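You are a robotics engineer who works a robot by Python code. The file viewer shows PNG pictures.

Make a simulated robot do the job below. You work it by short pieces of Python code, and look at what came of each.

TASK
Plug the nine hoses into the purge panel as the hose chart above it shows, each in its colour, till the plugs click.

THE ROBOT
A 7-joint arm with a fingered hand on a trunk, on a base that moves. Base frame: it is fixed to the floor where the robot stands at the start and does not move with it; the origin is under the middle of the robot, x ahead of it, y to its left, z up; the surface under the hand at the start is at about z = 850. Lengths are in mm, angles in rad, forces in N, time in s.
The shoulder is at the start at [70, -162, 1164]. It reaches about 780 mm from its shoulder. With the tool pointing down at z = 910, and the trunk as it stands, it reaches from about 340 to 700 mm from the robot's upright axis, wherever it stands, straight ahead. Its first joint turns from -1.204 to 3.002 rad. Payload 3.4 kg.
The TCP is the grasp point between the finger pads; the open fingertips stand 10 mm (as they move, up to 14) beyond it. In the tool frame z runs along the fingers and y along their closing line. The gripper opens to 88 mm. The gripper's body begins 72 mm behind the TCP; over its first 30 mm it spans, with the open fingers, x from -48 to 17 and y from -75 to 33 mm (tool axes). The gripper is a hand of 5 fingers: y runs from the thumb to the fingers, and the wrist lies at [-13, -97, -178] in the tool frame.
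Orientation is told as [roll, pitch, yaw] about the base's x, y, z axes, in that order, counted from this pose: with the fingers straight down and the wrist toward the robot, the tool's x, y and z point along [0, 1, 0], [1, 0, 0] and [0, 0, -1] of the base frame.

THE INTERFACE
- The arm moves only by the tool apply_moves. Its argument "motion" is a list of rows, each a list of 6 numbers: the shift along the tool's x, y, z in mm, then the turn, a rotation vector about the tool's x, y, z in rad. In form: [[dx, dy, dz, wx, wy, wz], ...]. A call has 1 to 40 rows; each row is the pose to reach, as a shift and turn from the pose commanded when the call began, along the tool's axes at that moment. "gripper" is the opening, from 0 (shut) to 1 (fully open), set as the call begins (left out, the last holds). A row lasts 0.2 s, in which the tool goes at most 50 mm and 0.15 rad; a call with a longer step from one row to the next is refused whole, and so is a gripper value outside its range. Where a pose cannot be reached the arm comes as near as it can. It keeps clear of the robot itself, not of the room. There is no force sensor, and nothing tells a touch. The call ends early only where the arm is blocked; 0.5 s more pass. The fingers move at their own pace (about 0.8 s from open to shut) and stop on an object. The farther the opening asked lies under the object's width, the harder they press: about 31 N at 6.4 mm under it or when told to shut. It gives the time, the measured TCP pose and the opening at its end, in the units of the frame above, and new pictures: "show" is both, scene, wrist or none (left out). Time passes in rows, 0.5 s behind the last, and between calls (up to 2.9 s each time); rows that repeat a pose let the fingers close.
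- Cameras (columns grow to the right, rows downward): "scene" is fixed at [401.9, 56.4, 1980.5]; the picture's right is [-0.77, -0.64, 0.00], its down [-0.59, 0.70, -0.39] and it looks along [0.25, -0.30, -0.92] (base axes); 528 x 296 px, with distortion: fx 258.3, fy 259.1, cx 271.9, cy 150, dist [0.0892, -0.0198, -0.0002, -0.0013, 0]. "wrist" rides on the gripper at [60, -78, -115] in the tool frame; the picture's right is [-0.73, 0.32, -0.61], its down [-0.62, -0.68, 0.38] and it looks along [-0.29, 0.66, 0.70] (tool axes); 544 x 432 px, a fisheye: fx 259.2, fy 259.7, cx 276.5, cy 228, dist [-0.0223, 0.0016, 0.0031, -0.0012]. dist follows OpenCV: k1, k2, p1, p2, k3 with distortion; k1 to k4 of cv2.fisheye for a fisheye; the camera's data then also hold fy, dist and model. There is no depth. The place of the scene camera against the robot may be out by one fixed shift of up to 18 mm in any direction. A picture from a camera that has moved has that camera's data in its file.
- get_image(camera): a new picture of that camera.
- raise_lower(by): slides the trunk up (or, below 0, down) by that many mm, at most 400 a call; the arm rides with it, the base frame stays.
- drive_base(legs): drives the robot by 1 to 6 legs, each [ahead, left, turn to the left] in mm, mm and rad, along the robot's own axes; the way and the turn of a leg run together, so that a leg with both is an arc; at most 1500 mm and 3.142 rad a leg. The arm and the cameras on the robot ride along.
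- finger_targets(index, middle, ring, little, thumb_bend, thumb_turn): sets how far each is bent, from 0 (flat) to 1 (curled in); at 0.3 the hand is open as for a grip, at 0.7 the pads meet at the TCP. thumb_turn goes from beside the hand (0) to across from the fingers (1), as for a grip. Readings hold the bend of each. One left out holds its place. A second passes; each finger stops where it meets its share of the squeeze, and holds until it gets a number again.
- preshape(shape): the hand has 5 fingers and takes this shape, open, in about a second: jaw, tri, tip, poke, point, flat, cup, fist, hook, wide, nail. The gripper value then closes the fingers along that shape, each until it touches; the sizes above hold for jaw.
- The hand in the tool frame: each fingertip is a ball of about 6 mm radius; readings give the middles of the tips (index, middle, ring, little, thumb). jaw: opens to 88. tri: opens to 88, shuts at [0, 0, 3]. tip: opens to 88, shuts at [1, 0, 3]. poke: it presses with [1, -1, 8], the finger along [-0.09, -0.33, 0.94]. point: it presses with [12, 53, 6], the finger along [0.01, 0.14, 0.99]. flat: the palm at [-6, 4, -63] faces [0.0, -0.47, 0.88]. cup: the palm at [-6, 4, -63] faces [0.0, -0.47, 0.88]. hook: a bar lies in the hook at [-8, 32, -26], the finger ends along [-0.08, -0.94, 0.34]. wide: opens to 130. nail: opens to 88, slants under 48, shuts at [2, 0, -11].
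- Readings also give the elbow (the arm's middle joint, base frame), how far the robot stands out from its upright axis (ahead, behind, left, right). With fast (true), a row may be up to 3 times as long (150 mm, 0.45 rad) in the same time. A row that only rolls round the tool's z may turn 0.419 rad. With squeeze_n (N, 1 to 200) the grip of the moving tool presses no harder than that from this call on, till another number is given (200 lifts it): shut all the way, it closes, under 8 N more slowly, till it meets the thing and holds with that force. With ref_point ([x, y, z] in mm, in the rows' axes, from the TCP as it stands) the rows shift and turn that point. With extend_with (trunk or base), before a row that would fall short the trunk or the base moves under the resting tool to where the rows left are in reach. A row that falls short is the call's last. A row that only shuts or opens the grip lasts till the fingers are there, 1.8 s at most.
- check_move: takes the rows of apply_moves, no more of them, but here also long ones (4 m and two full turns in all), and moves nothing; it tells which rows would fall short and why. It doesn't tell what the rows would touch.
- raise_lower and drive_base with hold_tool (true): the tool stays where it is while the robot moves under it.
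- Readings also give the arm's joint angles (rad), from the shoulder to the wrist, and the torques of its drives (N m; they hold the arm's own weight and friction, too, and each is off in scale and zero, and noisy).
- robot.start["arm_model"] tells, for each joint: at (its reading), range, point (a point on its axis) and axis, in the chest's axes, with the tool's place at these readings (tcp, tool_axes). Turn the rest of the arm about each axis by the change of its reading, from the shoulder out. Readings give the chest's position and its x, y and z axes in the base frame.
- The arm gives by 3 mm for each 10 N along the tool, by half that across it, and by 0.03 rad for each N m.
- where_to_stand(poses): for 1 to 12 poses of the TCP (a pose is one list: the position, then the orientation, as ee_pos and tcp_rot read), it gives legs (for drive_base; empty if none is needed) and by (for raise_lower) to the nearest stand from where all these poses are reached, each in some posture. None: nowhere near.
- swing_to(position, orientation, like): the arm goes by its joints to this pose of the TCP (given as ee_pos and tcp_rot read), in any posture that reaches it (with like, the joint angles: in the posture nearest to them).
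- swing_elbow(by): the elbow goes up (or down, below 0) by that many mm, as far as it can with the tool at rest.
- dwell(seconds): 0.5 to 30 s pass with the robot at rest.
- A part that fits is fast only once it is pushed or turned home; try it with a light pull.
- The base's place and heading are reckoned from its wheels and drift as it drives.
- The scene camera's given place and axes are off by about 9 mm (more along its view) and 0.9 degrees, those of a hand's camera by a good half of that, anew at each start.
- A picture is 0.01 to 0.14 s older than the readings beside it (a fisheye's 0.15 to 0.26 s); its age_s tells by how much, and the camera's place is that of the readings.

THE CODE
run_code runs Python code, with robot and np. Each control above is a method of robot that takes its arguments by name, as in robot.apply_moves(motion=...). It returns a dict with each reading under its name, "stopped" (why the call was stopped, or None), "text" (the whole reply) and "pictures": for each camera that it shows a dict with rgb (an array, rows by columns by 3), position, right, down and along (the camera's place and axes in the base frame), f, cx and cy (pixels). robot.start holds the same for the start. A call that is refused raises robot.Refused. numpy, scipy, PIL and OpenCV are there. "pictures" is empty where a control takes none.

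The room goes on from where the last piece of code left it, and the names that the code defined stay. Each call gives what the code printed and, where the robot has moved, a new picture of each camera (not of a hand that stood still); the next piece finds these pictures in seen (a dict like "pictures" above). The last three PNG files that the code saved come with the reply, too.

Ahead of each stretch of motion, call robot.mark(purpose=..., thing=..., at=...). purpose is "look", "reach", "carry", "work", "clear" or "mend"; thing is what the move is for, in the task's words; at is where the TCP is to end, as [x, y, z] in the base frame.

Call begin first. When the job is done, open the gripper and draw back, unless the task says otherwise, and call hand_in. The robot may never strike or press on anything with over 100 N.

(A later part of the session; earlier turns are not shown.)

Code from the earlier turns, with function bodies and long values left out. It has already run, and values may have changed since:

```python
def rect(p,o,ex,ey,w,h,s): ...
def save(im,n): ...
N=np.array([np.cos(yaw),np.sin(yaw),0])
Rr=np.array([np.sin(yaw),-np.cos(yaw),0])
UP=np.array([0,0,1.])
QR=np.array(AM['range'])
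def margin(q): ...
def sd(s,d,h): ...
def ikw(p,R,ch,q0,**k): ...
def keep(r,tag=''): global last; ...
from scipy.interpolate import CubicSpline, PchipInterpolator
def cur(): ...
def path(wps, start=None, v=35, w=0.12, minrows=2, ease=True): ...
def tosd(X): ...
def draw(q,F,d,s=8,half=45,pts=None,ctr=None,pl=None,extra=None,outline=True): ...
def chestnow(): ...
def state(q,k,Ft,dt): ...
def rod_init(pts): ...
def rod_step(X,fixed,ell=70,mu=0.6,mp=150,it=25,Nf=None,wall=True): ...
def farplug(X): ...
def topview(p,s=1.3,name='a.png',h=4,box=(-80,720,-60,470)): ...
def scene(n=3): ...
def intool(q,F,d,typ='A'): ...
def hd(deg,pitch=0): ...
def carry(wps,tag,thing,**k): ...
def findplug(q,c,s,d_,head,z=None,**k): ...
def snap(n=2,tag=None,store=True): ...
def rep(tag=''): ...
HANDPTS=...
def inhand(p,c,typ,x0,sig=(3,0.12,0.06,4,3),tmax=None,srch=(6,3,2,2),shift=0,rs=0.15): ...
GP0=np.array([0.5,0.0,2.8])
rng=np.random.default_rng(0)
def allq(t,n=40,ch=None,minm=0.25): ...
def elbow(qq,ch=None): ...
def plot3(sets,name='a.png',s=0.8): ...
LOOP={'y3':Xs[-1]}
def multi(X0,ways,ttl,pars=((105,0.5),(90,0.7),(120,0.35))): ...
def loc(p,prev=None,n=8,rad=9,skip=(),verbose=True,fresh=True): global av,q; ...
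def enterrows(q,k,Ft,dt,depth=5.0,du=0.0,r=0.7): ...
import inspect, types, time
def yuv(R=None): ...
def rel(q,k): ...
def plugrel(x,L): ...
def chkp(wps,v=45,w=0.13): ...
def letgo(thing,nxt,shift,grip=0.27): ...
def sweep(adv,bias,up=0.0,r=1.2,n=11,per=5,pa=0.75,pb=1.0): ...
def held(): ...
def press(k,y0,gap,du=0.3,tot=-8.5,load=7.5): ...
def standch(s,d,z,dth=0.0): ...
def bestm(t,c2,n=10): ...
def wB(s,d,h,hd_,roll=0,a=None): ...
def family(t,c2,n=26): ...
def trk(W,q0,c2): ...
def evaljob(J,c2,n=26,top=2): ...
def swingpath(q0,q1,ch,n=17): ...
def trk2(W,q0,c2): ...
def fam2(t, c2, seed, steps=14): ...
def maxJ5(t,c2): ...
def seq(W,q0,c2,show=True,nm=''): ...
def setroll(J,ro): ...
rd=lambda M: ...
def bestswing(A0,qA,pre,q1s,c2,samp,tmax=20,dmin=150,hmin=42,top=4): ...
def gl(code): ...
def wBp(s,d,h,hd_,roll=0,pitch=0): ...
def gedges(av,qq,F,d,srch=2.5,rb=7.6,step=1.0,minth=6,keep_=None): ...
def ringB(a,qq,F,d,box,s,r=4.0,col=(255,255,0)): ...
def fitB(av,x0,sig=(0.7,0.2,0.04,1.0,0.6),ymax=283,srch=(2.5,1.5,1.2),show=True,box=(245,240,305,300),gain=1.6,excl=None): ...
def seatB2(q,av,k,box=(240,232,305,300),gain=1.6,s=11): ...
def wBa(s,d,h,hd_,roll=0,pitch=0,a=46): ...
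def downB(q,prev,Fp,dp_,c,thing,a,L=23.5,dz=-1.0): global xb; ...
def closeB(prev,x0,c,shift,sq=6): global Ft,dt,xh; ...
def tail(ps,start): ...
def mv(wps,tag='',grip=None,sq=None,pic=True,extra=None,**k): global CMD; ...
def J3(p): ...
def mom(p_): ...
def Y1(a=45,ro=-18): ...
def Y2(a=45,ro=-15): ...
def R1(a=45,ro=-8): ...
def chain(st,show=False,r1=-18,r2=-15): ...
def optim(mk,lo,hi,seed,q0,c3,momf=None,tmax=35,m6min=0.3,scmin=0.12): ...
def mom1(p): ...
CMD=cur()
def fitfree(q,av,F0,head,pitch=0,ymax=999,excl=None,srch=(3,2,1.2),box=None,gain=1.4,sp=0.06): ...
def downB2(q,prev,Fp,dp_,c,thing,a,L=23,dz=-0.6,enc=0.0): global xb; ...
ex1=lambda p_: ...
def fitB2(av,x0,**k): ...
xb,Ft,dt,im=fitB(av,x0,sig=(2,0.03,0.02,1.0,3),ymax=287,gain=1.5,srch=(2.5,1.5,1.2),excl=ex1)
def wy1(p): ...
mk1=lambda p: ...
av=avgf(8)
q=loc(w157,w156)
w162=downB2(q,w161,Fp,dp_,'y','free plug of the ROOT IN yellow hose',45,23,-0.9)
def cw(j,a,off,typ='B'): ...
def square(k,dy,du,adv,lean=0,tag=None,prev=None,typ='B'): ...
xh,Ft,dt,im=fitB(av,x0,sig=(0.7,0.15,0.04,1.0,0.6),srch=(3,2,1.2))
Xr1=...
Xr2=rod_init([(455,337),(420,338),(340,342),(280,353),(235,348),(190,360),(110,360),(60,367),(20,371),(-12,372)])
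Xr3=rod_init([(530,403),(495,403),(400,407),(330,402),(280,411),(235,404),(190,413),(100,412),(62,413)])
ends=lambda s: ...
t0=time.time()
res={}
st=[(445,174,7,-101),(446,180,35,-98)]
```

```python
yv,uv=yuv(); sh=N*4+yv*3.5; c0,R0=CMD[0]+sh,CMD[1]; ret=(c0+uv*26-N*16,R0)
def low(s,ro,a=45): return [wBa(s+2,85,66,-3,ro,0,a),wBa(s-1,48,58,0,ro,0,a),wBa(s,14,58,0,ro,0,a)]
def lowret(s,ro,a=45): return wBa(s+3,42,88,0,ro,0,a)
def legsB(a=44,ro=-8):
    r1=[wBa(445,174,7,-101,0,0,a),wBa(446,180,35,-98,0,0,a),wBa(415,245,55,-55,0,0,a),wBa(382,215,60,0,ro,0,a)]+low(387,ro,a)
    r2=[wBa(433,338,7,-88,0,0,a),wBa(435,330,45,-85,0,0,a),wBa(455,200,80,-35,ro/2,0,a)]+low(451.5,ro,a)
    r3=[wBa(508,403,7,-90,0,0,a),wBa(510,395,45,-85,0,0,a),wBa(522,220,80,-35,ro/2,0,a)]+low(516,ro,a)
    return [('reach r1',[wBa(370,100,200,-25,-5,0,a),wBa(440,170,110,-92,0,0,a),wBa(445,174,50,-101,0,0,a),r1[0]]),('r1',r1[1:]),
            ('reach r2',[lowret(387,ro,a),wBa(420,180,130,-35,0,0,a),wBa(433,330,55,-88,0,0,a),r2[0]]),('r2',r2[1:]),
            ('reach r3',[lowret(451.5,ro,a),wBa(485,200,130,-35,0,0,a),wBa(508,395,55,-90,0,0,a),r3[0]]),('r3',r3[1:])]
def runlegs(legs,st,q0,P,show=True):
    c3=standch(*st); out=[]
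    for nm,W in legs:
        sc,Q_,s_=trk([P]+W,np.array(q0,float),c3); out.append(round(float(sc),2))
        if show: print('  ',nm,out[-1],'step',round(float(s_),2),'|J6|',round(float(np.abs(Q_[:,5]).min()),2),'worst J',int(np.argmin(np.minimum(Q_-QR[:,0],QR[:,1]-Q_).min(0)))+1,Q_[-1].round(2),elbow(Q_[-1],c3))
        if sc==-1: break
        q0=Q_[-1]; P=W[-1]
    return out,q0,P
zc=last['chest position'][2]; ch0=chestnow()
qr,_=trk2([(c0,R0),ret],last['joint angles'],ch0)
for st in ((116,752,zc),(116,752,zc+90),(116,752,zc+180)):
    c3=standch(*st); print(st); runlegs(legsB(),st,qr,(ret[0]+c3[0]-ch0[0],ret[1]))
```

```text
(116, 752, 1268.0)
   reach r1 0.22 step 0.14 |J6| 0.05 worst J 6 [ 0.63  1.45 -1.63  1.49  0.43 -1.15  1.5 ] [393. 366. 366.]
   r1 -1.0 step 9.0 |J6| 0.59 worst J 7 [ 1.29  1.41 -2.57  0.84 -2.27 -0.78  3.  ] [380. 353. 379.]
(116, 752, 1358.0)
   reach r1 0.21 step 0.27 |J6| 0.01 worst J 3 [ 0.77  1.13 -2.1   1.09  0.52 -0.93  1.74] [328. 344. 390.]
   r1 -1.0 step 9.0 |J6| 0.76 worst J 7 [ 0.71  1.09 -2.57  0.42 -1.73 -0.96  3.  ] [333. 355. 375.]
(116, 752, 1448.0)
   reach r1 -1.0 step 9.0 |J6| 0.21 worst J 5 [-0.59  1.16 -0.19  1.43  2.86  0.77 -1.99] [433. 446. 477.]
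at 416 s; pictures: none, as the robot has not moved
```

```python
print(robot.start['arm_model'])
L_=legsB(); c3=standch(116,752,zc)
sc,Q_,s_=trk([ret]+L_[0][1],qr,c3); print(Q_.round(2))
sc,Q2,s_=trk([L_[0][1][-1]]+L_[1][1],Q_[-1],c3); print(Q2.round(2))
for j in L_[1][1]:
    qs=allq(j,n=25,ch=c3,minm=0.2); print(tosd(j[0]).round(),[np.round(a,1).tolist() for a in qs][:6])
```

```text
{'at': [-0.12811, 2.14571, 0.43022, 1.87344, -1.27339, 1.0664, -2.58047], 'range': [[-1.15192, 2.96706], [-0.40143, 2.56563], [-2.56563, 2.56563], [0.03491, 2.51327], [-2.86234, 2.86234], [-1.41372, 1.41372], [-3.00197, 3.00197]], 'point': [[69.8, -92.6, 0.2], [69.8, -159.2, 0.4], [76.2, -236.9, 50.5], [118.2, -411.6, 174.1], [201.8, -393.5, 195.7], [358.5, -310.7, 206.2], [391.6, -310.8, 162.3]], 'axis': [[0.0, -1.0, 0.0021], [-0.9918, 0.0003, 0.1276], [0.0694, -0.8381, 0.541], [-0.3164, 0.4959, 0.8087], [0.8824, 0.4668, 0.0591], [-0.4256, 0.8455, -0.3225], [0.6019, -0.0016, -0.7985]], 'slides': [False, False, False, False, False, False, False], 'tcp': [455.4, -298.5, 28.4], 'tool_axes': [[-0.0008, 1.0, -0.0026], [1.0, 0.0008, 0.0002], [0.0002, -0.0026, -1.0]]}
[[ 0.62  1.76 -1.18  1.35 -0.17  0.39  0.58]
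 [ 0.66  1.84 -1.28  1.48 -0.09  0.27  0.61]
 [ 0.69  1.91 -1.34  1.59 -0.03  0.15  0.65]
 [ 0.68  1.97 -1.37  1.67  0.02  0.05  0.71]
 [ 0.66  2.01 -1.38  1.74  0.07 -0.05  0.75]
 [ 0.69  2.03 -1.41  1.81  0.1  -0.2   0.8 ]
 [ 0.7   2.03 -1.44  1.87  0.13 -0.34  0.84]
 [ 0.72  2.03 -1.46  1.91  0.16 -0.47  0.89]
 [ 0.73  2.01 -1.48  1.94  0.18 -0.61  0.95]
 [ 0.74  1.98 -1.5   1.95  0.21 -0.74  1.01]
 [ 0.74  1.94 -1.52  1.95  0.25 -0.86  1.07]
 [ 0.74  1.89 -1.53  1.93  0.28 -0.97  1.13]
 [ 0.74  1.83 -1.54  1.9   0.33 -1.06  1.2 ]
 [ 0.73  1.77 -1.54  1.85  0.38 -1.15  1.27]
 [ 0.7   1.68 -1.56  1.76  0.42 -1.19  1.35]
 [ 0.67  1.55 -1.59  1.61  0.45 -1.19  1.43]
 [ 0.63  1.45 -1.63  1.49  0.43 -1.15  1.5 ]]
[[ 0.63  1.45 -1.63  1.49  0.43 -1.15  1.5 ]
 [ 0.64  1.57 -1.62  1.66  0.36 -1.15  1.49]
 [ 0.61  1.63 -1.65  1.76  0.22 -1.12  1.53]
 [ 0.58  1.68 -1.69  1.86  0.07 -1.11  1.58]
 [ 0.55  1.72 -1.74  1.94 -0.09 -1.09  1.63]
 [ 0.52  1.75 -1.79  1.99 -0.25 -1.08  1.68]
 [ 0.51  1.77 -1.84  2.02 -0.41 -1.06  1.72]
 [ 0.49  1.78 -1.87  2.01 -0.57 -1.02  1.75]
 [ 0.49  1.8  -1.89  1.99 -0.7  -0.97  1.77]
 [ 0.47  1.81 -1.9   1.96 -0.84 -0.91  1.8 ]
 [ 0.46  1.82 -1.9   1.92 -0.99 -0.86  1.83]
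 [ 0.45  1.82 -1.89  1.88 -1.15 -0.81  1.89]
 [ 0.44  1.83 -1.87  1.82 -1.32 -0.76  1.96]
 [ 0.42  1.82 -1.84  1.77 -1.5  -0.73  2.06]
 [ 0.39  1.82 -1.8   1.7  -1.7  -0.71  2.17]
 [ 0.37  1.81 -1.75  1.64 -1.84 -0.7   2.27]
 [ 0.36  1.78 -1.67  1.55 -1.93 -0.65  2.41]
 [ 0.33  1.72 -1.54  1.36 -2.13 -0.6   2.66]
 [ 0.33  1.62 -1.42  1.13 -2.42 -0.59  2.98]
 [ 1.29  1.41 -2.57  0.84 -2.27 -0.78  3.  ]]
[444. 180.  37.] [[-0.6, 1.5, -0.3, 1.6, 0.4, -1.2, 1.4], [0.1, 0.2, 1.1, 1.6, -0.5, -1.0, -0.5], [0.3, 1.6, -1.2, 1.6, 0.4, -1.2, 1.5], [0.5, 0.1, 1.4, 1.6, -0.6, -0.8, -0.9], [0.7, 0.1, 1.7, 1.6, 2.6, 0.6, 1.8], [0.8, 0.1, 1.8, 1.6, -0.5, -0.6, -1.4]]
[414. 246.  57.] [[-0.8, 0.4, 0.9, 2.0, 0.3, -0.7, -0.5], [-0.4, 0.1, 1.2, 2.0, 0.5, -1.0, -1.2], [-0.2, 0.0, 1.3, 2.0, -2.6, 1.1, 1.8], [0.5, 1.8, -1.9, 2.0, -0.5, -1.0, 1.8], [0.8, 1.8, -2.1, 2.0, 2.6, 1.0, -1.5], [0.9, 1.8, -2.1, 2.0, -0.5, -1.0, 1.6]]
[382. 217.  62.] [[-0.8, 0.6, 1.0, 1.6, -1.6, 1.0, 1.0], [-0.7, 0.6, 1.0, 1.6, 1.6, -1.0, -2.1], [-0.2, 1.8, -1.4, 1.7, -1.7, -0.9, 2.2], [0.1, 1.8, -1.6, 1.6, 1.4, 0.8, -0.9], [0.2, 1.8, -1.6, 1.7, -1.8, -0.8, 2.2], [0.8, 1.9, -2.1, 1.7, -2.0, -0.6, 2.3]]
[389.  87.  68.] [[-0.7, 1.1, 0.5, 1.1, -0.9, 0.7, 0.8], [-0.4, 0.9, 0.7, 1.1, 1.7, -0.9, -2.2], [-0.4, 0.9, 0.7, 1.1, -1.4, 0.9, 1.0], [0.2, 1.6, -1.2, 1.1, 0.7, 0.6, -0.1], [1.1, 1.6, -2.1, 1.1, 0.6, 0.6, -0.1]]
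[386.  50.  60.] [[-0.2, 1.3, -0.1, 0.8, -0.5, 0.8, 0.5], [-0.1, 1.0, 0.5, 0.8, 1.7, -1.0, -2.4], [-0.1, 1.4, -0.6, 0.8, -0.1, 0.7, 0.3], [0.1, 0.9, 0.8, 0.8, 1.3, -1.2, -2.4], [0.2, 1.4, -1.0, 0.8, 0.2, 0.7, 0.2], [0.5, 1.4, -1.4, 0.8, 0.3, 0.7, 0.1]]
[387.  16.  60.] []
at 416 s; pictures: none, as the robot has not moved
```

```python
t0=time.time()
for s_,d_ in ((116,752),(116,710),(200,720),(280,720),(280,790),(360,760)):
    for z in (1100,1180,1268):
        c3=standch(s_,d_,z); P=(ret[0]+c3[0]-ch0[0],ret[1]); L_=legsB()
        # start from the hover pose with the current branch
        q0,e,er=ikw(*wBa(400,150,150,-45,-5),c3,np.array([0.7,1.9,-1.5,1.8,0.1,-0.3,0.9]),wreg=0.03,wlim=0.03)
        L_[0]=('reach r1',L_[0][1][1:])
        o,_,_=runlegs(L_,(s_,d_,z),q0,wBa(400,150,150,-45,-5),show=False); print(s_,d_,z,o)
print(time.time()-t0)
```

```text
116 752 1100 [0.14, 0.16, -1.0]
116 752 1180 [0.16, -1.0]
116 752 1268 [0.22, -1.0]
116 710 1100 [0.06, 0.02, -1.0]
116 710 1180 [0.11, 0.0, -1.0]
116 710 1268 [0.15, -1.0]
200 720 1100 [0.1, -1.0]
200 720 1180 [0.0, 0.01, -1.0]
200 720 1268 [-1.0]
280 720 1100 [0.1, -1.0]
280 720 1180 [0.0, -1.0]
280 720 1268 [-1.0]
280 790 1100 [0.0, 0.06, -1.0]
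280 790 1180 [-1.0]
280 790 1268 [-1.0]
360 760 1100 [0.08, -1.0]
360 760 1180 [-1.0]
360 760 1268 [-1.0]
4.97314715385437
at 416 s; pictures: none, as the robot has not moved
```

```python
def bestleg(W,c3,n=14,top=2,nm='',minm=0.15):
    qs=allq(W[0],n=n,ch=c3,minm=minm); R_=[]
    for q0 in qs:
        sc,Q_,s_=trk(W,q0,c3)
        if sc>-1: R_.append((round(float(sc),2),q0,Q_[-1],round(float(np.abs(Q_[:,5]).min()),2)))
    R_.sort(key=lambda r:-r[0])
    if nm is not None: print(nm,len(qs),[(r[0],r[1].round(1).tolist(),r[2].round(1).tolist(),r[3]) for r in R_[:top]])
    return R_
L_=legsB(); W1=[L_[0][1][-1]]+L_[1][1]
t0=time.time()
for s_,d_ in ((116,752),(200,740),(280,790),(360,800),(440,820)):
    for z in (1120,1200,1290):
        bestleg(W1,standch(s_,d_,z),nm=str((s_,d_,z)))
print(time.time()-t0)
```

```text
(116, 752, 1120) 8 [(0.18, [0.1, 1.9, -1.0, 1.9, 0.6, -1.2, 1.4], [1.6, 1.6, -1.9, 0.9, -0.5, 0.9, 0.8], 0.1), (0.0, [0.9, 0.1, 1.5, 1.9, 2.4, 1.0, 1.9], [2.2, 1.1, 2.3, 0.9, 1.3, 1.1, 0.1], 0.97)]
(116, 752, 1200) 7 [(0.15, [1.2, 1.6, -2.0, 1.7, 0.5, -1.2, 1.3], [1.4, 1.5, -2.3, 0.7, 0.2, 0.8, 0.3], 0.02), (0.03, [0.5, 0.1, 1.4, 1.7, -0.6, -0.9, -0.9], [0.1, 1.2, 0.4, 0.7, 1.7, -1.1, -2.3], 0.92)]
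(116, 752, 1290) 6 []
(200, 740, 1120) 6 []
(200, 740, 1200) 3 [(0.04, [0.6, -0.1, 1.3, 1.8, -0.8, -0.9, -0.7], [-0.1, 1.1, 0.5, 1.1, 1.5, -1.0, -1.9], 0.92), (0.0, [1.1, -0.1, 1.8, 1.8, -0.7, -0.5, -1.4], [-0.1, 1.1, 0.5, 1.1, 1.5, -1.0, -1.9], 0.5)]
(200, 740, 1290) 4 [(0.17, [0.1, 0.1, 0.9, 1.5, -0.8, -1.0, -0.1], [0.1, 0.9, 0.3, 0.9, 1.6, -0.9, -2.2], 0.41), (0.11, [0.9, -0.1, 1.9, 1.5, -0.7, -0.3, -1.3], [0.1, 0.8, 0.5, 0.9, 1.4, -1.0, -2.2], 0.29)]
(280, 790, 1120) 5 [(0.08, [-0.9, 2.3, -0.1, 1.8, 1.1, -1.2, 1.6], [-0.9, 1.8, 0.4, 1.1, -0.3, 0.5, 1.0], 0.05), (0.0, [-0.9, 2.3, -0.1, 1.8, -2.0, 1.2, -1.5], [-0.9, 2.1, -0.1, 1.1, -2.6, -0.5, -2.7], 0.04)]
(280, 790, 1200) 3 [(0.04, [0.6, -0.1, 1.1, 1.6, -1.1, -1.0, -0.4], [0.4, 1.0, 0.1, 0.9, 1.3, -1.0, -1.9], 0.93)]
(280, 790, 1290) 2 [(0.36, [0.4, 0.0, 0.8, 1.3, -1.1, -1.0, 0.0], [0.5, 0.8, 0.0, 0.6, 1.5, -0.8, -2.3], 0.56)]
(360, 800, 1120) 4 []
(360, 800, 1200) 1 [(0.03, [0.6, -0.1, 0.9, 1.5, -1.3, -1.1, -0.1], [0.6, 0.8, 0.0, 1.0, 1.1, -1.0, -1.7], 0.96)]
(360, 800, 1290) 5 [(0.29, [0.5, 0.0, 0.7, 1.2, -1.2, -1.1, 0.2], [0.7, 0.7, 0.0, 0.6, 1.2, -0.8, -2.1], 0.74), (0.0, [1.1, -0.1, 2.0, 1.2, 0.4, 0.4, -2.5], [0.7, 0.6, 0.6, 0.6, 0.7, -0.9, -2.2], 0.03)]
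(440, 820, 1120) 2 []
(440, 820, 1200) 2 [(0.03, [0.8, -0.1, 0.8, 1.2, -1.5, -1.2, 0.1], [0.8, 0.7, -0.0, 0.7, 0.9, -0.9, -1.8], 0.92)]
(440, 820, 1290) 4 []
15.818978071212769
at 416 s; pictures: none, as the robot has not moved
```

```python
def mkr1(p):
    z,a,s1,d1,h1,hd1,ro1,s2,d2,h2,hd2,ro2,ro=p
    return [wBa(445,174,7,-101,0,0,a),wBa(446,180,35,-98,0,0,a),wBa(s1,d1,h1,hd1,ro1,0,a),wBa(s2,d2,h2,hd2,ro2,0,a)]+low(387,ro,a)
lo=np.array([1080,38,395,215,40,-75,-15,360,170,50,-15,-22,-12.]); hi=np.array([1230,47,440,280,80,-35,15,410,240,95,15,10,-4.])
def evr1(p,sd_=(116,752)):
    c3=standch(*sd_,p[0]); W=mkr1(p); a=p[1]
    P=(ret[0]+c3[0]-ch0[0],ret[1]) if False else wBa(400,150,170,-45,-5)
    q0,e,er=ikw(*P,c3,np.array([0.7,1.9,-1.5,1.8,0.1,-0.3,0.9]),wreg=0.03,wlim=0.03)
    sc0,Q0_,_=trk([P,wBa(445,174,50,-101,0,0,a),W[0]],q0,c3)
    if sc0==-1: return None
    sc,Q_,s_=trk(W,Q0_[-1],c3)
    if sc==-1: return None
    mg=min(min(margin(x) for x in Q_),min(margin(x) for x in Q0_))
    return -min(mg,0.35)+max(0,s_-0.25)*1.0-0.0008*(p[8]-200)-0.002*min(p[10],5),mg,s_,Q_
def search(ev,lo,hi,seed,tmax=40):
    R2=[]; t0=time.time(); seed=np.array(seed,float); first=True
    while time.time()-t0<tmax:
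        p_=seed if first else np.clip((R2[rng.integers(min(3,len(R2)))][1] if R2 else seed)+(hi-lo)*rng.choice([0.06,0.18])*rng.normal(size=len(lo)),lo,hi); first=False
        r=ev(p_)
        if r is not None: R2.append((r[0],p_)+tuple(r[1:])); R2.sort(key=lambda r:r[0])
    print(len(R2))
    for r in R2[:3]: print(round(r[0],2),r[1].round().tolist(),np.round(r[2:4],2))
    return R2
R2=search(evr1,lo,hi,[1110,44,415,245,55,-55,0,382,215,60,0,-8,-8],45)
print(R2[0][4].round(2))
```

```text
146
-0.24 [1167.0, 38.0, 404.0, 218.0, 55.0, -37.0, -15.0, 360.0, 235.0, 50.0, 9.0, -11.0, -11.0] [0.28 0.33]
-0.24 [1166.0, 38.0, 405.0, 222.0, 57.0, -35.0, -15.0, 360.0, 233.0, 50.0, 10.0, -7.0, -11.0] [0.28 0.33]
-0.24 [1165.0, 39.0, 401.0, 218.0, 59.0, -36.0, -14.0, 360.0, 233.0, 53.0, 9.0, -5.0, -11.0] [0.27 0.32]
[[ 0.4   1.77 -1.25  1.78  0.56 -1.12  1.4 ]
 [ 0.39  1.88 -1.25  1.88  0.55 -1.06  1.39]
 [ 0.37  1.93 -1.27  1.94  0.48 -0.99  1.38]
 [ 0.37  1.97 -1.3   1.98  0.41 -0.92  1.36]
 [ 0.37  2.01 -1.33  2.01  0.33 -0.85  1.34]
 [ 0.37  2.04 -1.36  2.04  0.25 -0.78  1.32]
 [ 0.38  2.07 -1.39  2.06  0.17 -0.7   1.29]
 [ 0.39  2.09 -1.42  2.08  0.09 -0.63  1.27]
 [ 0.4   2.11 -1.45  2.08  0.02 -0.55  1.24]
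 [ 0.42  2.13 -1.47  2.09 -0.06 -0.47  1.21]
 [ 0.45  2.14 -1.49  2.08 -0.13 -0.39  1.17]
 [ 0.52  2.15 -1.55  2.08 -0.23 -0.3   1.14]
 [ 0.63  2.16 -1.62  2.07 -0.33 -0.22  1.11]
 [ 0.74  2.17 -1.68  2.05 -0.42 -0.12  1.06]
 [ 0.85  2.18 -1.74  2.04 -0.48 -0.01  1.  ]
 [ 0.96  2.19 -1.78  2.01 -0.52  0.11  0.93]
 [ 1.06  2.2  -1.82  1.97 -0.54  0.23  0.84]
 [ 1.14  2.2  -1.85  1.92 -0.55  0.37  0.74]
 [ 1.17  2.19 -1.85  1.89 -0.54  0.42  0.7 ]
 [ 1.14  2.14 -1.81  1.82 -0.52  0.42  0.75]
 [ 1.12  2.05 -1.74  1.67 -0.51  0.46  0.81]
 [ 1.1   1.94 -1.68  1.48 -0.51  0.52  0.87]
 [ 1.09  1.83 -1.63  1.29 -0.52  0.59  0.91]
 [ 1.12  1.68 -1.64  1.03 -0.46  0.73  0.8 ]
 [ 1.13  1.51 -1.62  0.71 -0.44  0.88  0.75]]
at 416 s; pictures: none, as the robot has not moved
```

```python
lo[1],hi[1]=43,43.01; lo[6]=-12; lo[7]=372; lo[12]=-10
R2=search(evr1,lo,hi,[1160,43,404,222,55,-37,-10,375,230,55,5,-10,-9],30)
print(R2[0][4].round(2))
p=R2[0][1]
for ro in (0,-8):
    t=wBa(387,20,58,0,ro,0,45); print(ro,tosd(t[0]+HANDPTS@t[1].T).round().astype(int).tolist())
t=wBa(445,174,7,-101,0,0,43); print(tosd(t[0]+HANDPTS@t[1].T).round().astype(int).tolist())
save(rect(scene(),sd(150,60,50),Rr,-N,350,200,3),'a.png')
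```

```text
69
-0.21 [1143.0, 43.0, 402.0, 221.0, 50.0, -56.0, -10.0, 400.0, 239.0, 54.0, 12.0, -22.0, -10.0] [0.21 0.29]
-0.21 [1143.0, 43.0, 403.0, 219.0, 56.0, -49.0, -9.0, 395.0, 237.0, 59.0, 12.0, -22.0, -10.0] [0.21 0.29]
-0.21 [1144.0, 43.0, 411.0, 219.0, 51.0, -48.0, -11.0, 394.0, 240.0, 54.0, 12.0, -22.0, -10.0] [0.21 0.29]
[[ 0.23  1.8  -1.07  1.82  0.59 -1.2   1.37]
 [ 0.21  1.93 -1.08  1.92  0.59 -1.13  1.38]
 [ 0.19  1.99 -1.12  1.99  0.51 -1.05  1.39]
 [ 0.19  2.03 -1.16  2.06  0.42 -0.99  1.4 ]
 [ 0.2   2.07 -1.19  2.12  0.33 -0.94  1.39]
 [ 0.21  2.1  -1.23  2.16  0.24 -0.88  1.38]
 [ 0.23  2.13 -1.27  2.2   0.14 -0.82  1.36]
 [ 0.26  2.15 -1.32  2.21  0.04 -0.74  1.34]
 [ 0.3   2.17 -1.39  2.21 -0.08 -0.66  1.32]
 [ 0.36  2.19 -1.46  2.21 -0.21 -0.6   1.31]
 [ 0.42  2.2  -1.52  2.2  -0.35 -0.52  1.3 ]
 [ 0.5   2.22 -1.58  2.18 -0.48 -0.43  1.29]
 [ 0.6   2.24 -1.65  2.15 -0.62 -0.32  1.27]
 [ 0.72  2.26 -1.7   2.12 -0.74 -0.19  1.25]
 [ 0.88  2.28 -1.76  2.08 -0.83 -0.04  1.18]
 [ 1.02  2.3  -1.79  2.04 -0.86  0.13  1.07]
 [ 1.13  2.32 -1.81  1.99 -0.85  0.29  0.94]
 [ 1.21  2.32 -1.81  1.94 -0.84  0.43  0.81]
 [ 1.24  2.32 -1.81  1.91 -0.81  0.51  0.74]
 [ 1.24  2.26 -1.79  1.84 -0.76  0.5   0.79]
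 [ 1.25  2.15 -1.75  1.71 -0.72  0.51  0.85]
 [ 1.26  2.02 -1.71  1.54 -0.68  0.54  0.91]
 [ 1.28  1.9  -1.7   1.37 -0.64  0.58  0.94]
 [ 1.33  1.75 -1.75  1.12 -0.54  0.7   0.8 ]
 [ 1.33  1.59 -1.76  0.83 -0.44  0.82  0.72]]
0 [[367, 18, 57], [407, 18, 57], [347, 64, 74], [347, 9, 115], [387, 2, 108], [437, 57, 96], [487, 174, 99], [452, 149, 82], [487, 135, 103], [437, 154, 211], [527, 126, 183], [484, 172, 161], [484, 105, 229], [357, 106, 117], [357, 58, 165]]
-8 [[367, 18, 54], [407, 18, 60], [345, 64, 69], [339, 9, 109], [380, 2, 108], [431, 57, 102], [480, 174, 113], [448, 149, 90], [480, 135, 116], [415, 154, 216], [508, 126, 201], [469, 172, 174], [459, 105, 240], [349, 106, 112], [342, 58, 160]]
[[451, 155, 6], [443, 194, 6], [410, 126, 25], [465, 137, 64], [465, 178, 57], [400, 216, 46], [277, 243, 54], [307, 213, 35], [315, 251, 56], [309, 199, 165], [319, 292, 135], [281, 241, 116], [349, 254, 180], [368, 128, 69], [417, 138, 115]]
at 416 s; pictures: a.png
```

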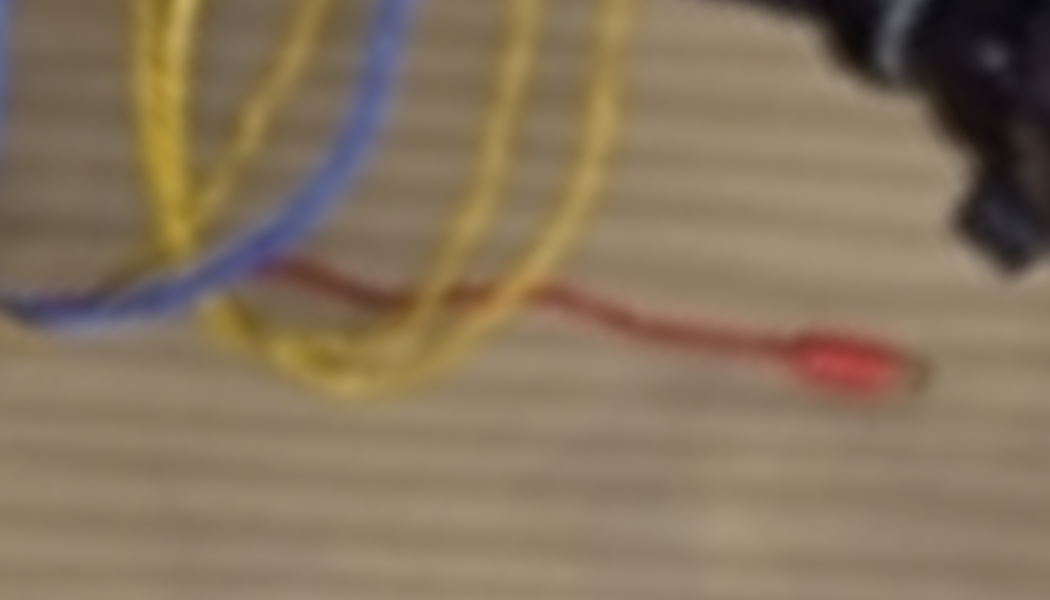

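```python
def rod3(X,way,step=9,**kw):
    way=np.array([list(w)+[0]*(5-len(w)) for w in way],float); L=np.r_[0,np.cumsum(np.maximum(np.linalg.norm(np.diff(way[:,:3],axis=0),axis=1),np.abs(np.diff(way[:,3]))*1.5)+1e-6)]
    f=PchipInterpolator(L,way); Nf=None; Xs=[]; M=[]
    for t in np.r_[np.linspace(0,L[-1],int(L[-1]/step)+2),[L[-1]]*3]:
        w=f(t); a,b=np.radians(w[3:5]); d=np.array([-np.sin(a)*np.cos(b),-np.cos(a)*np.cos(b),np.sin(b)])
        X,Nf=rod_step(X,{0:w[:3]+d*22,1:w[:3]-d*12},Nf=Nf,it=10,**kw); Xs.append(X.copy())
        e=X[2]-X[1]; e/=np.linalg.norm(e); lft=np.cross(d,[0,0,1.]); M.append(np.degrees([e@lft,e[2]+d[2]]))
    return Xs,np.array(M)
for nm,wy in (('opt',st if False else [(445,174,7,-101),(446,180,35,-98),(402,221,50,-56),(400,239,54,12),(389,85,66,-3),(386,48,58,0),(387,22,58,0)]),
              ('mild',[(445,174,7,-101),(446,182,33,-98),(415,228,48,-55),(392,222,54,-5),(388,85,62,-1),(386,48,58,0),(387,22,58,0)])):
    for ell,mu in ((120,0.35),(105,0.5)):
        Xs,M=rod3(Xr1,wy,ell=ell,mu=mu,mp=60); print(nm,ell,farplug(Xs[-1]),'max d of hose',max(x[:,1].max() for x in Xs).round(),M[::5].round().astype(int).tolist())
for z in (1120,1140,1160):
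  for ro2 in (-10,-16):
    r=evr1([z,43,415,228,48,-55,-8,392,222,54,-5,ro2,-6]); print(z,ro2,None if r is None else (np.round(r[1:3],2),r[3][-1].round(2),np.abs(np.diff(r[3][:-4],axis=0)).max().round(2),r[3][:,4].min().round(2)))
```

```text
opt 120 (array([ 98., 297.,   8.]), 114) max d of hose 335.0 [[1, -1], [1, -3], [4, -3], [6, -4], [7, -4], [6, -4], [4, -4], [3, -4], [3, -4], [3, -4]]
opt 105 (array([ 63., 221.,   8.]), 93) max d of hose 314.0 [[1, -1], [2, -4], [5, -4], [7, -5], [9, -5], [8, -5], [6, -5], [4, -5], [4, -5], [4, -4]]
mild 120 (array([ 77., 260.,   8.]), 105) max d of hose 304.0 [[1, -1], [1, -3], [3, -3], [6, -4], [6, -4], [5, -4], [4, -4], [4, -4], [4, -4]]
mild 105 (array([ 54., 213.,   8.]), 94) max d of hose 287.0 [[1, -1], [2, -3], [5, -4], [7, -5], [8, -5], [7, -5], [6, -5], [5, -5], [5, -5]]
1120 -10 (array([0.14, 0.31]), array([ 1.35,  1.61, -1.7 ,  0.8 , -0.45,  0.9 ,  0.75]), np.float64(0.17), np.float64(-0.71))
1120 -16 (array([0.14, 0.31]), array([ 1.29,  1.61, -1.65,  0.8 , -0.44,  0.9 ,  0.74]), np.float64(0.15), np.float64(-0.72))
1140 -10 (array([0.2 , 0.32]), array([ 1.52,  1.58, -1.97,  0.77, -0.32,  0.88,  0.66]), np.float64(0.21), np.float64(-0.89))
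1140 -16 (array([0.2 , 0.32]), array([ 1.46,  1.58, -1.92,  0.77, -0.31,  0.88,  0.66]), np.float64(0.18), np.float64(-0.88))
1160 -10 (array([0.19, 0.41]), array([ 1.55,  1.54, -2.16,  0.73, -0.12,  0.87,  0.55]), np.float64(0.31), np.float64(-1.06))
1160 -16 (array([0.19, 0.36]), array([ 1.53,  1.54, -2.13,  0.73, -0.12,  0.87,  0.55]), np.float64(0.23), np.float64(-1.04))
at 416 s; pictures: none, as the robot has not moved
```

```python
a_=43; BY=-132
Wre=[ret,wBa(372,100,205,-28,-6,0,46),wBa(425,158,198,-80,-2,0,44),wBa(438,168,60+5-BY,-101,0,0,a_)]
Q_=seq([(c0,R0)]+Wre,last['joint angles'],ch0,nm='reach')
c3=(ch0[0]+UP*BY,ch0[1]); P=(Wre[-1][0]+UP*BY,Wre[-1][1])
def r1path(ro2=-14,off=(7,6,-5)): return [cw(j,a_,off) for j in [(446,182,33,-98,0,2),(415,228,50,-57,-8,4),(392,220,58,-7,ro2,4),(388,85,63,-1,-6,1),(386,48,57,0,-5,0)]]
pk=cw((445,174,7,-101,0,0),a_,(7,6,-5))
Q2=seq([P,pk],Q_[-1],c3,nm='down'); Q3=seq([pk]+r1path()+[cw((387,14,58,0,-5,0),48,(7,6,-5))],Q2[-1],c3,nm='carry'); print(Q3.round(2))
chkp([(c0,R0)]+Wre)
```

```text
reach 0.15 end [0.42, 1.92, -1.07, 1.9, 0.71, -1.27, 1.19] step 0.17 |J6|min 0.03 worst joint 6 [427. 412. 498.]
   down 0.15 end [0.3, 1.81, -1.07, 1.83, 0.62, -1.23, 1.31] step 0.07 |J6|min 1.23 worst joint 6 [420. 393. 336.]
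   carry 0.18 end [1.48, 1.61, -1.91, 0.84, -0.27, 0.81, 0.58] step 0.27 |J6|min 0.03 worst joint 6 [414. 380. 275.]
[[ 0.3   1.81 -1.07  1.83  0.62 -1.23  1.31]
 [ 0.26  1.92 -1.06  1.95  0.59 -1.2   1.31]
 [ 0.23  2.   -1.11  2.04  0.5  -1.12  1.35]
 [ 0.22  2.06 -1.16  2.12  0.39 -1.05  1.37]
 [ 0.23  2.1  -1.23  2.18  0.27 -0.99  1.38]
 [ 0.25  2.14 -1.29  2.23  0.15 -0.93  1.38]
 [ 0.28  2.17 -1.34  2.25  0.02 -0.86  1.37]
 [ 0.32  2.19 -1.4   2.25 -0.1  -0.77  1.36]
 [ 0.37  2.21 -1.46  2.24 -0.24 -0.69  1.35]
 [ 0.43  2.22 -1.52  2.22 -0.39 -0.59  1.35]
 [ 0.51  2.24 -1.58  2.19 -0.54 -0.48  1.36]
 [ 0.63  2.25 -1.63  2.15 -0.69 -0.35  1.36]
 [ 0.79  2.27 -1.69  2.1  -0.83 -0.18  1.34]
 [ 1.    2.29 -1.74  2.05 -0.9   0.03  1.25]
 [ 1.14  2.29 -1.75  2.   -0.88  0.2   1.15]
 [ 1.24  2.21 -1.74  1.85 -0.83  0.34  1.1 ]
 [ 1.35  2.07 -1.74  1.62 -0.75  0.5   1.03]
 [ 1.44  1.91 -1.76  1.35 -0.65  0.65  0.93]
 [ 1.49  1.75 -1.83  1.08 -0.53  0.77  0.82]
 [ 1.48  1.61 -1.91  0.84 -0.27  0.81  0.58]]
15 every row is in reach
fingertips at the last pose, as now bent (base frame): [[672.0, -365.0, 1045.0], [657.0, -334.0, 1089.0], [655.0, -340.0, 1103.0], [654.0, -344.0, 1113.0], [655.0, -361.0, 1047.0]]
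at 416 s; pictures: scene, wrist
```

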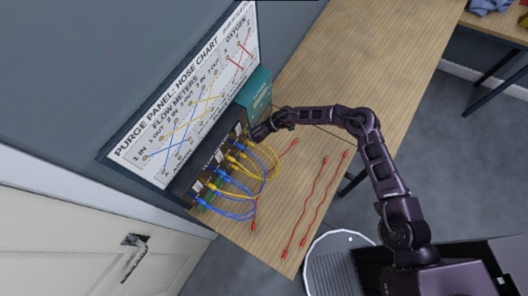

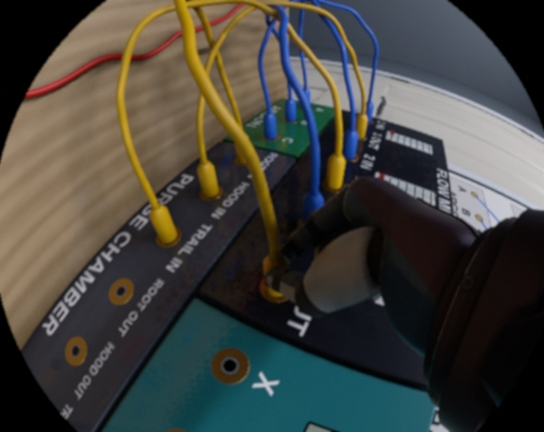

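```python
letgo('yellow plug in 3 OUT',ret[0],sh)
ps=path(Wre,start=CMD,v=45,w=0.13)
robot.mark(purpose='reach',thing='right plug of the first red hose',at=[float(v) for v in Wre[-1][0]+UP*BY])
mv(Wre,'reach r1',grip=0.36,pic=False,v=45,w=0.13)
z0=last['chest position'][2]; old=CMD
r=keep(robot.raise_lower(by=BY),'lower'); print(r['stopped'],r['chest position'],r['joint angles'],r['clock'])
CMD=(old[0]+UP*BY,old[1]); print('err',(tosd(cur()[0])-tosd(CMD[0])).round(1))
w169=snap(); w169['obs']={}; w169['cmd']=CMD; FREE=last
loc(w169,w162,rad=14); rep()
Fp,dp_,E=findplug(q,'r',466.6,178.8,-101.4,srch=(10,6,3,2,2)); save(draw(q,Fp,dp_,s=5,half=60,pts=E[:,:2]),'a.png')
```

```text
open rows 2 stopped None err s,d,h [ 2.3  0.6 -2.1] None gap 26.2 t 416.9
reach r1 rows 16 stopped None err [ 1.8  0.8 -0.3] 0.007 q [0.476, 1.908, -1.089, 1.897, 0.712, -1.293, 1.166] t 420.5
None [25.2, -147.9, 1134.9] [0.475, 1.908, -1.087, 1.895, 0.712, -1.29, 1.166] 422.6
err [2.3 1.9 1.2]
loc 17 tX tY tZ tRO tHO tTO tCHA tMBER tdl tdr tdtl tdtr U6 U7 L6 L7 L8 med 0.2 sg [0.47 0.35 0.53] err [ 3.6  5.5 -1.8]
     idx [0.2, 21.9, 3.6] thumb [-0.5, -21.9, 1.9] F push,right,up [0. 0. 0.]
plug face [463.7 177.9   7.4] head -100.2 rb 7.7 86 0.09 [0.11 0.18 0.01]
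at 423 s; pictures: scene, wrist, a.png
```

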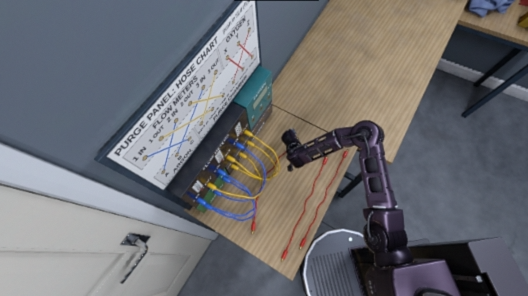

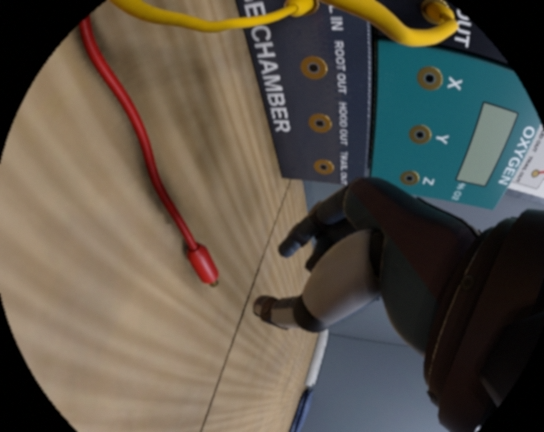

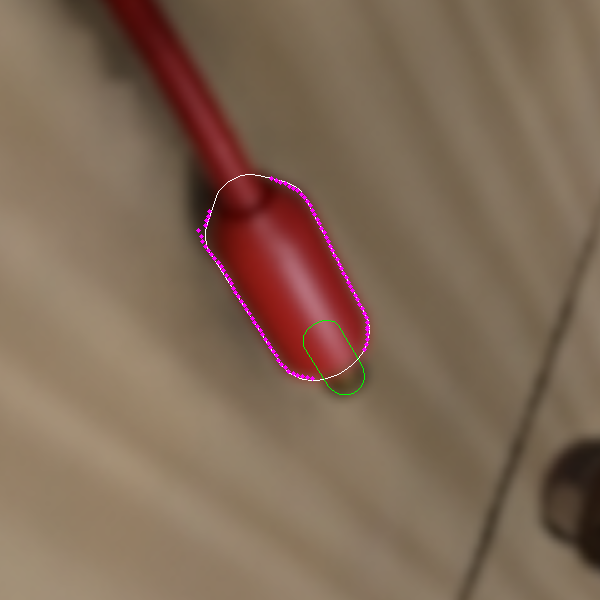

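```python
Fp=sd(464.6,178.1,7.4); dp_=hd(-100.6)
w170=downB2(q,w169,Fp,dp_,'r','right plug of the first red hose',a_,23,-1.0)
print('pinch',tosd(q['tp']+q['tR']@GP0).round(1))
F2,d2,E=findplug(q,'r',464.6,178.1,-100.6,srch=(6,3,2,2)); print(intool(q,F2,d2,'B'))
```

```text
down rows 8 stopped None err [1.4 2.1 0.2] 0.008 q [0.428, 1.794, -1.171, 1.834, 0.586, -1.248, 1.279] t 424.3
     idx [0.2, 21.9, 3.6] thumb [-0.5, -21.9, 1.9] F push,right,up [-4.1  1.3 -2.2]
loc 14 tX tY tZ tRO tHO tCHA tMBER tdr tdtr U6 U7 U8 L6 L7 med 0.25 sg [0.67 0.67 0.59] err [ 3.9  5.2 -2.5]
in tool y -0.4 tilt 43.1 yaw 0.1 len 22.8 drop -1.8
fitB y -0.3 tilt 43.3 yaw -0.2 len 22.6 drop -1.0 rb 7.68 56 0.15 [0.7 0.5 0.9 1.1 0.4]
pinch [442.2 173.5   5.6]
plug face [461.5 178.8   7.4] head -100.4 rb 7.64 75 0.1 [0.21 0.22 0.01]
in tool y -1.7 tilt 43.1 yaw 0.3 len 19.9 drop -1.8
[-1.7    0.753  0.005 19.875 -1.784]
at 424 s; pictures: scene, wrist, a.png
```

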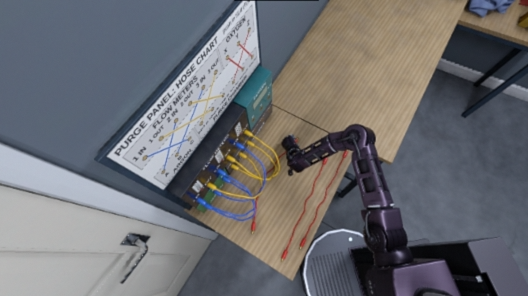

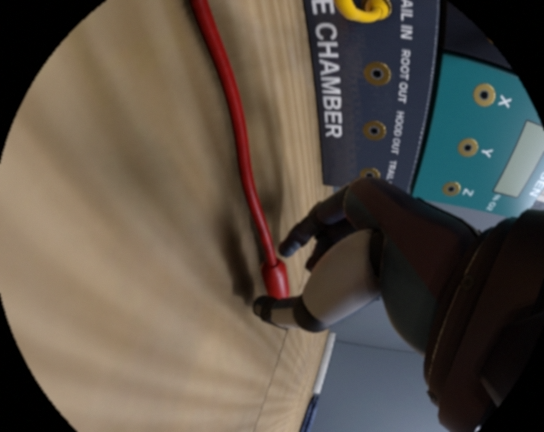

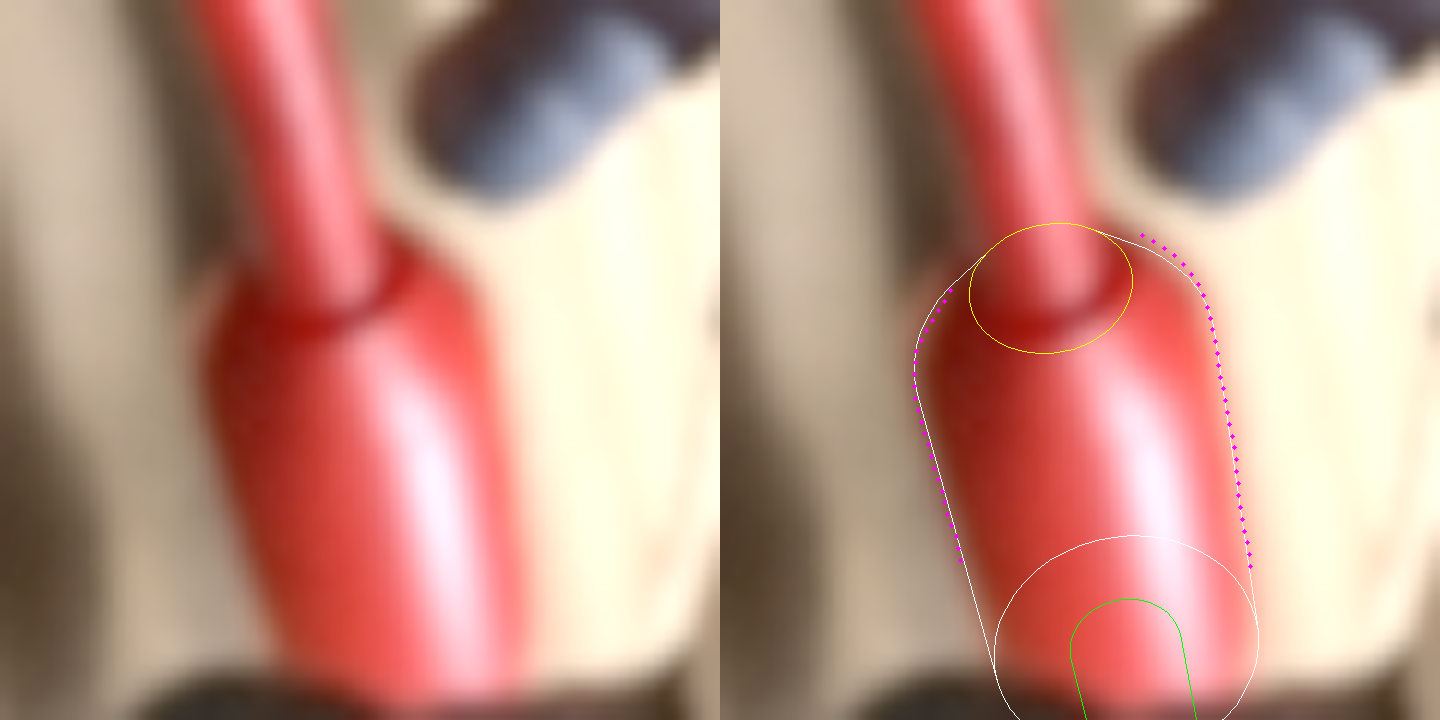

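```python
w171=closeB(w170,xb,'r',-dp_*0.8+UP*0.1)
```

```text
close rows 2 stopped None err s,d,h [0.9 1.2 0.6] [ 2.   1.  -0.9] gap 13.0 t 426.5
loc 15 tX tY tZ tTI tRO tHO tCHA tMBER tdr tdtr U6 U7 U8 L6 L7 med 0.26 sg [0.64 0.61 0.53] err [ 2.9  5.7 -3.4]
     idx [1.7, 8.9, 2.9] thumb [-0.1, -13.4, 2.1] F push,right,up [-3.3  0.7 -3.5]
fitB y -2.0 tilt 43.1 yaw 0.8 len 22.6 drop -1.4 rb 7.95 35 0.16 [0.6 0.9 1.7 0.9 0.3]
at 426 s; pictures: scene, wrist, a.png
```

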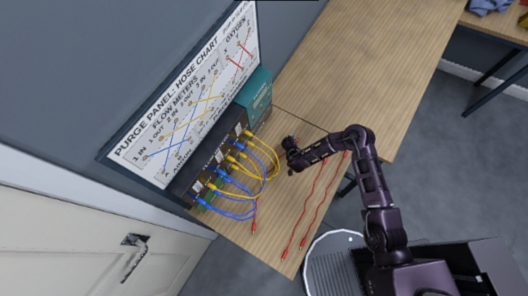

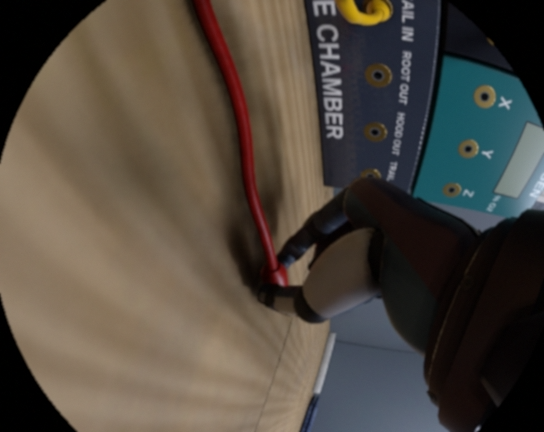

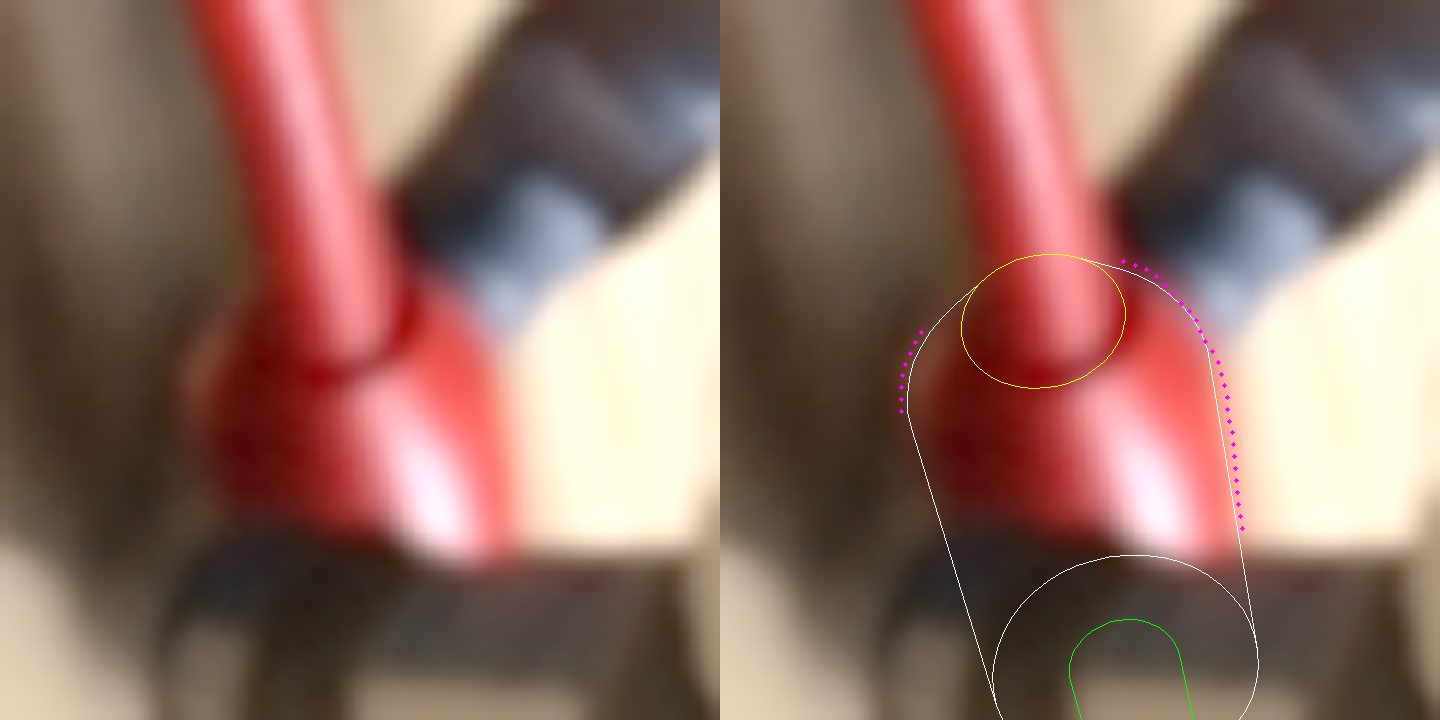

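```python
W=r1path(-14,(3.5,5.5,-3))
Q_=seq([CMD]+W,last['joint angles'],chestnow(),nm='r1'); print(Q_[:,4].min().round(2))
w172=carry(W,'carry L6','red plug to ROOT OUT',v=24,w=0.085,grip=0,sq=13)
FREE=last; loc(w172,w171,rad=12); rep(); rel(q,'L6')
x0=np.array(xh[:5]); ft=last['fingertips']; x0[0]=(ft[0][1]+ft[4][1])/2+0.2; x0[1]-=0.05
xh,Ft,dt,im=fitB(av,x0,sig=(0.7,0.2,0.04,1.0,0.6),srch=(4,2.5,1.5,1.2),gain=2.2); state(q,'L6',Ft,dt); save(im,'a.png')
```

```text
r1 0.16 end [1.43, 1.72, -1.81, 1.02, -0.46, 0.79, 0.77] step 0.27 |J6|min 0.08 worst joint 6 [435. 407. 281.]
-0.8
carry L6 rows 31 stopped None err [1.2 0.5 1. ] 0.004 q [1.494, 1.73, -1.847, 1.033, -0.49, 0.789, 0.785] t 433.0
loc 7 tC tHO tGE tCHA tMBER tm1r L7 med 0.18 sg [0.16 0.66 0.27] err [ 9.3  4.9 -3.9]
     idx [1.7, 8.9, 2.9] thumb [0.5, -12.1, 2.7] F push,right,up [0. 0. 0.]
(y,out,u) index [ 4.3 48.1 -3.4] thumb [-16.7  47.6  -2.4] mid [-6.2 47.9 -2.9] centre [-4.6 47.4 -2.5]
fitB y -1.7 tilt 42.5 yaw 0.7 len 22.6 drop -1.3 rb 7.88 38 0.22 [0.5 1.6 2.2 0.7 0.3]
L6 tip (right,out,up) [ 6.3 10.9 -0.3] face [ 6.3 24.9 -0.5] dir deg right,up [-0.2  0.5]
at 433 s; pictures: scene, wrist, a.png
```

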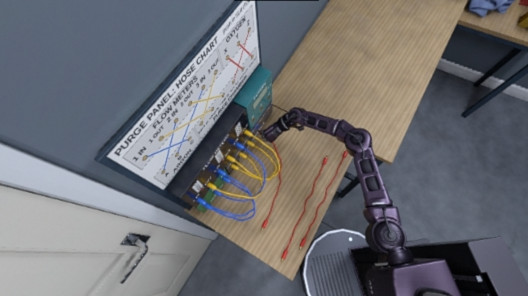

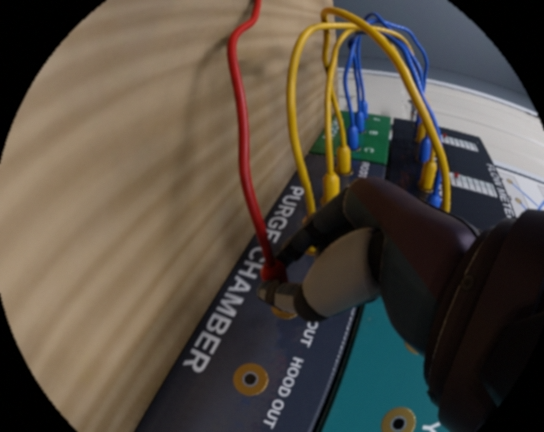

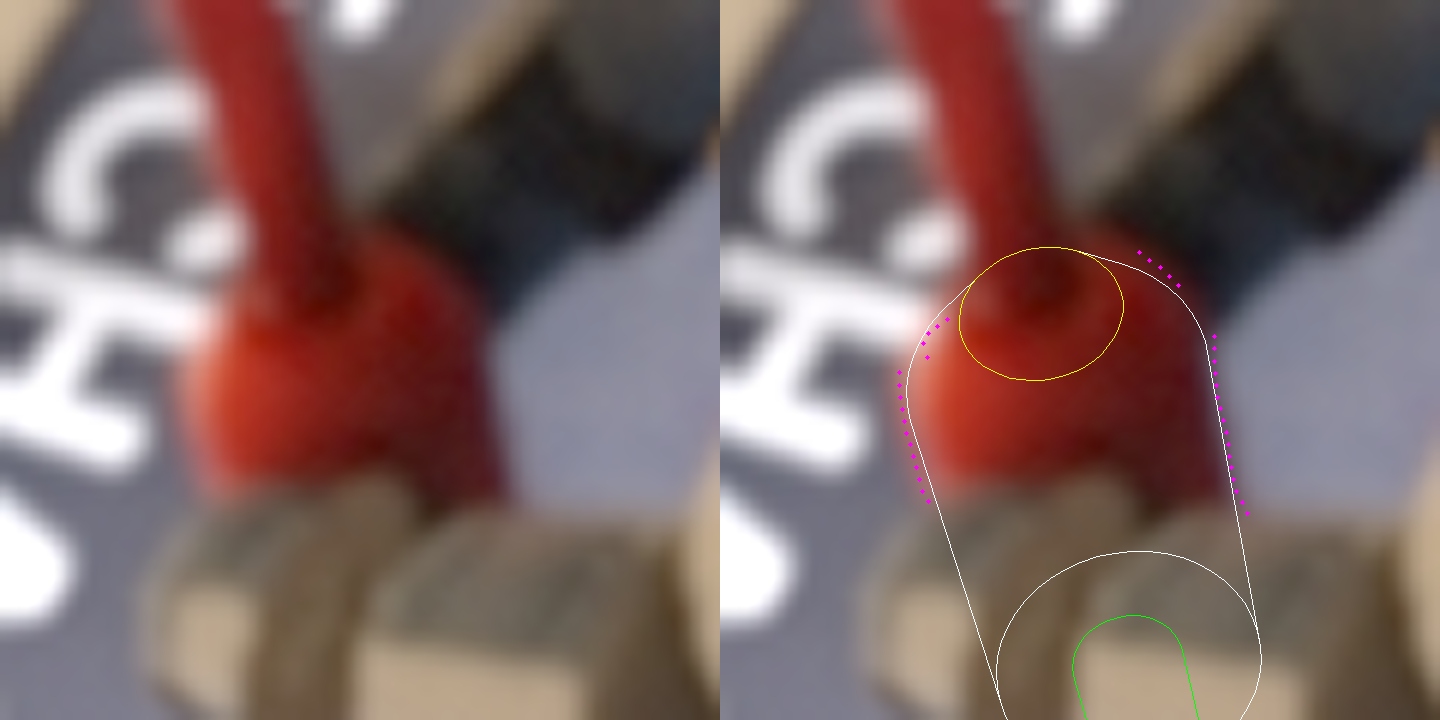

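```python
x1,F1,d1,im=fitB(av,np.array(xh[:5]),sig=(0.7,0.2,0.04,1.0,0.6),srch=(2.5,1.5,1.2),gain=2.2,excl=lambda p:p[0]<266 and p[1]<271); state(q,'L6',F1,d1); save(im,'a.png')
x2,F2,d2,E,e,sg,qt=inhand(w172,'r','B',np.array(xh[:5]),sig=(0.6,0.15,0.05,1.0,0.6),srch=(4,3,2,2)); state(q,'L6',F2,d2)
save(topview(scene(),1.6),'b.png')
```

```text
fitB y -1.6 tilt 42.9 yaw 0.7 len 21.9 drop -1.1 rb 7.89 32 0.11 [0.5 1.5 2.2 0.8 0.3]
L6 tip (right,out,up) [ 6.2 11.5 -0.7] face [ 6.2 25.5 -0.8] dir deg right,up [-0.2  0.2]
inhand y -1.7 tilt 43.2 yaw 0.6 len 22.3 drop -1.3 rb 7.82 39 0.25 [0.4 1.7 2.6 0.7 0.2]
L6 tip (right,out,up) [ 6.3 11.1 -0.7] face [ 6.3 25.1 -0.6] dir deg right,up [ 0.  -0.1]
at 433 s; pictures: a.png, b.png
```

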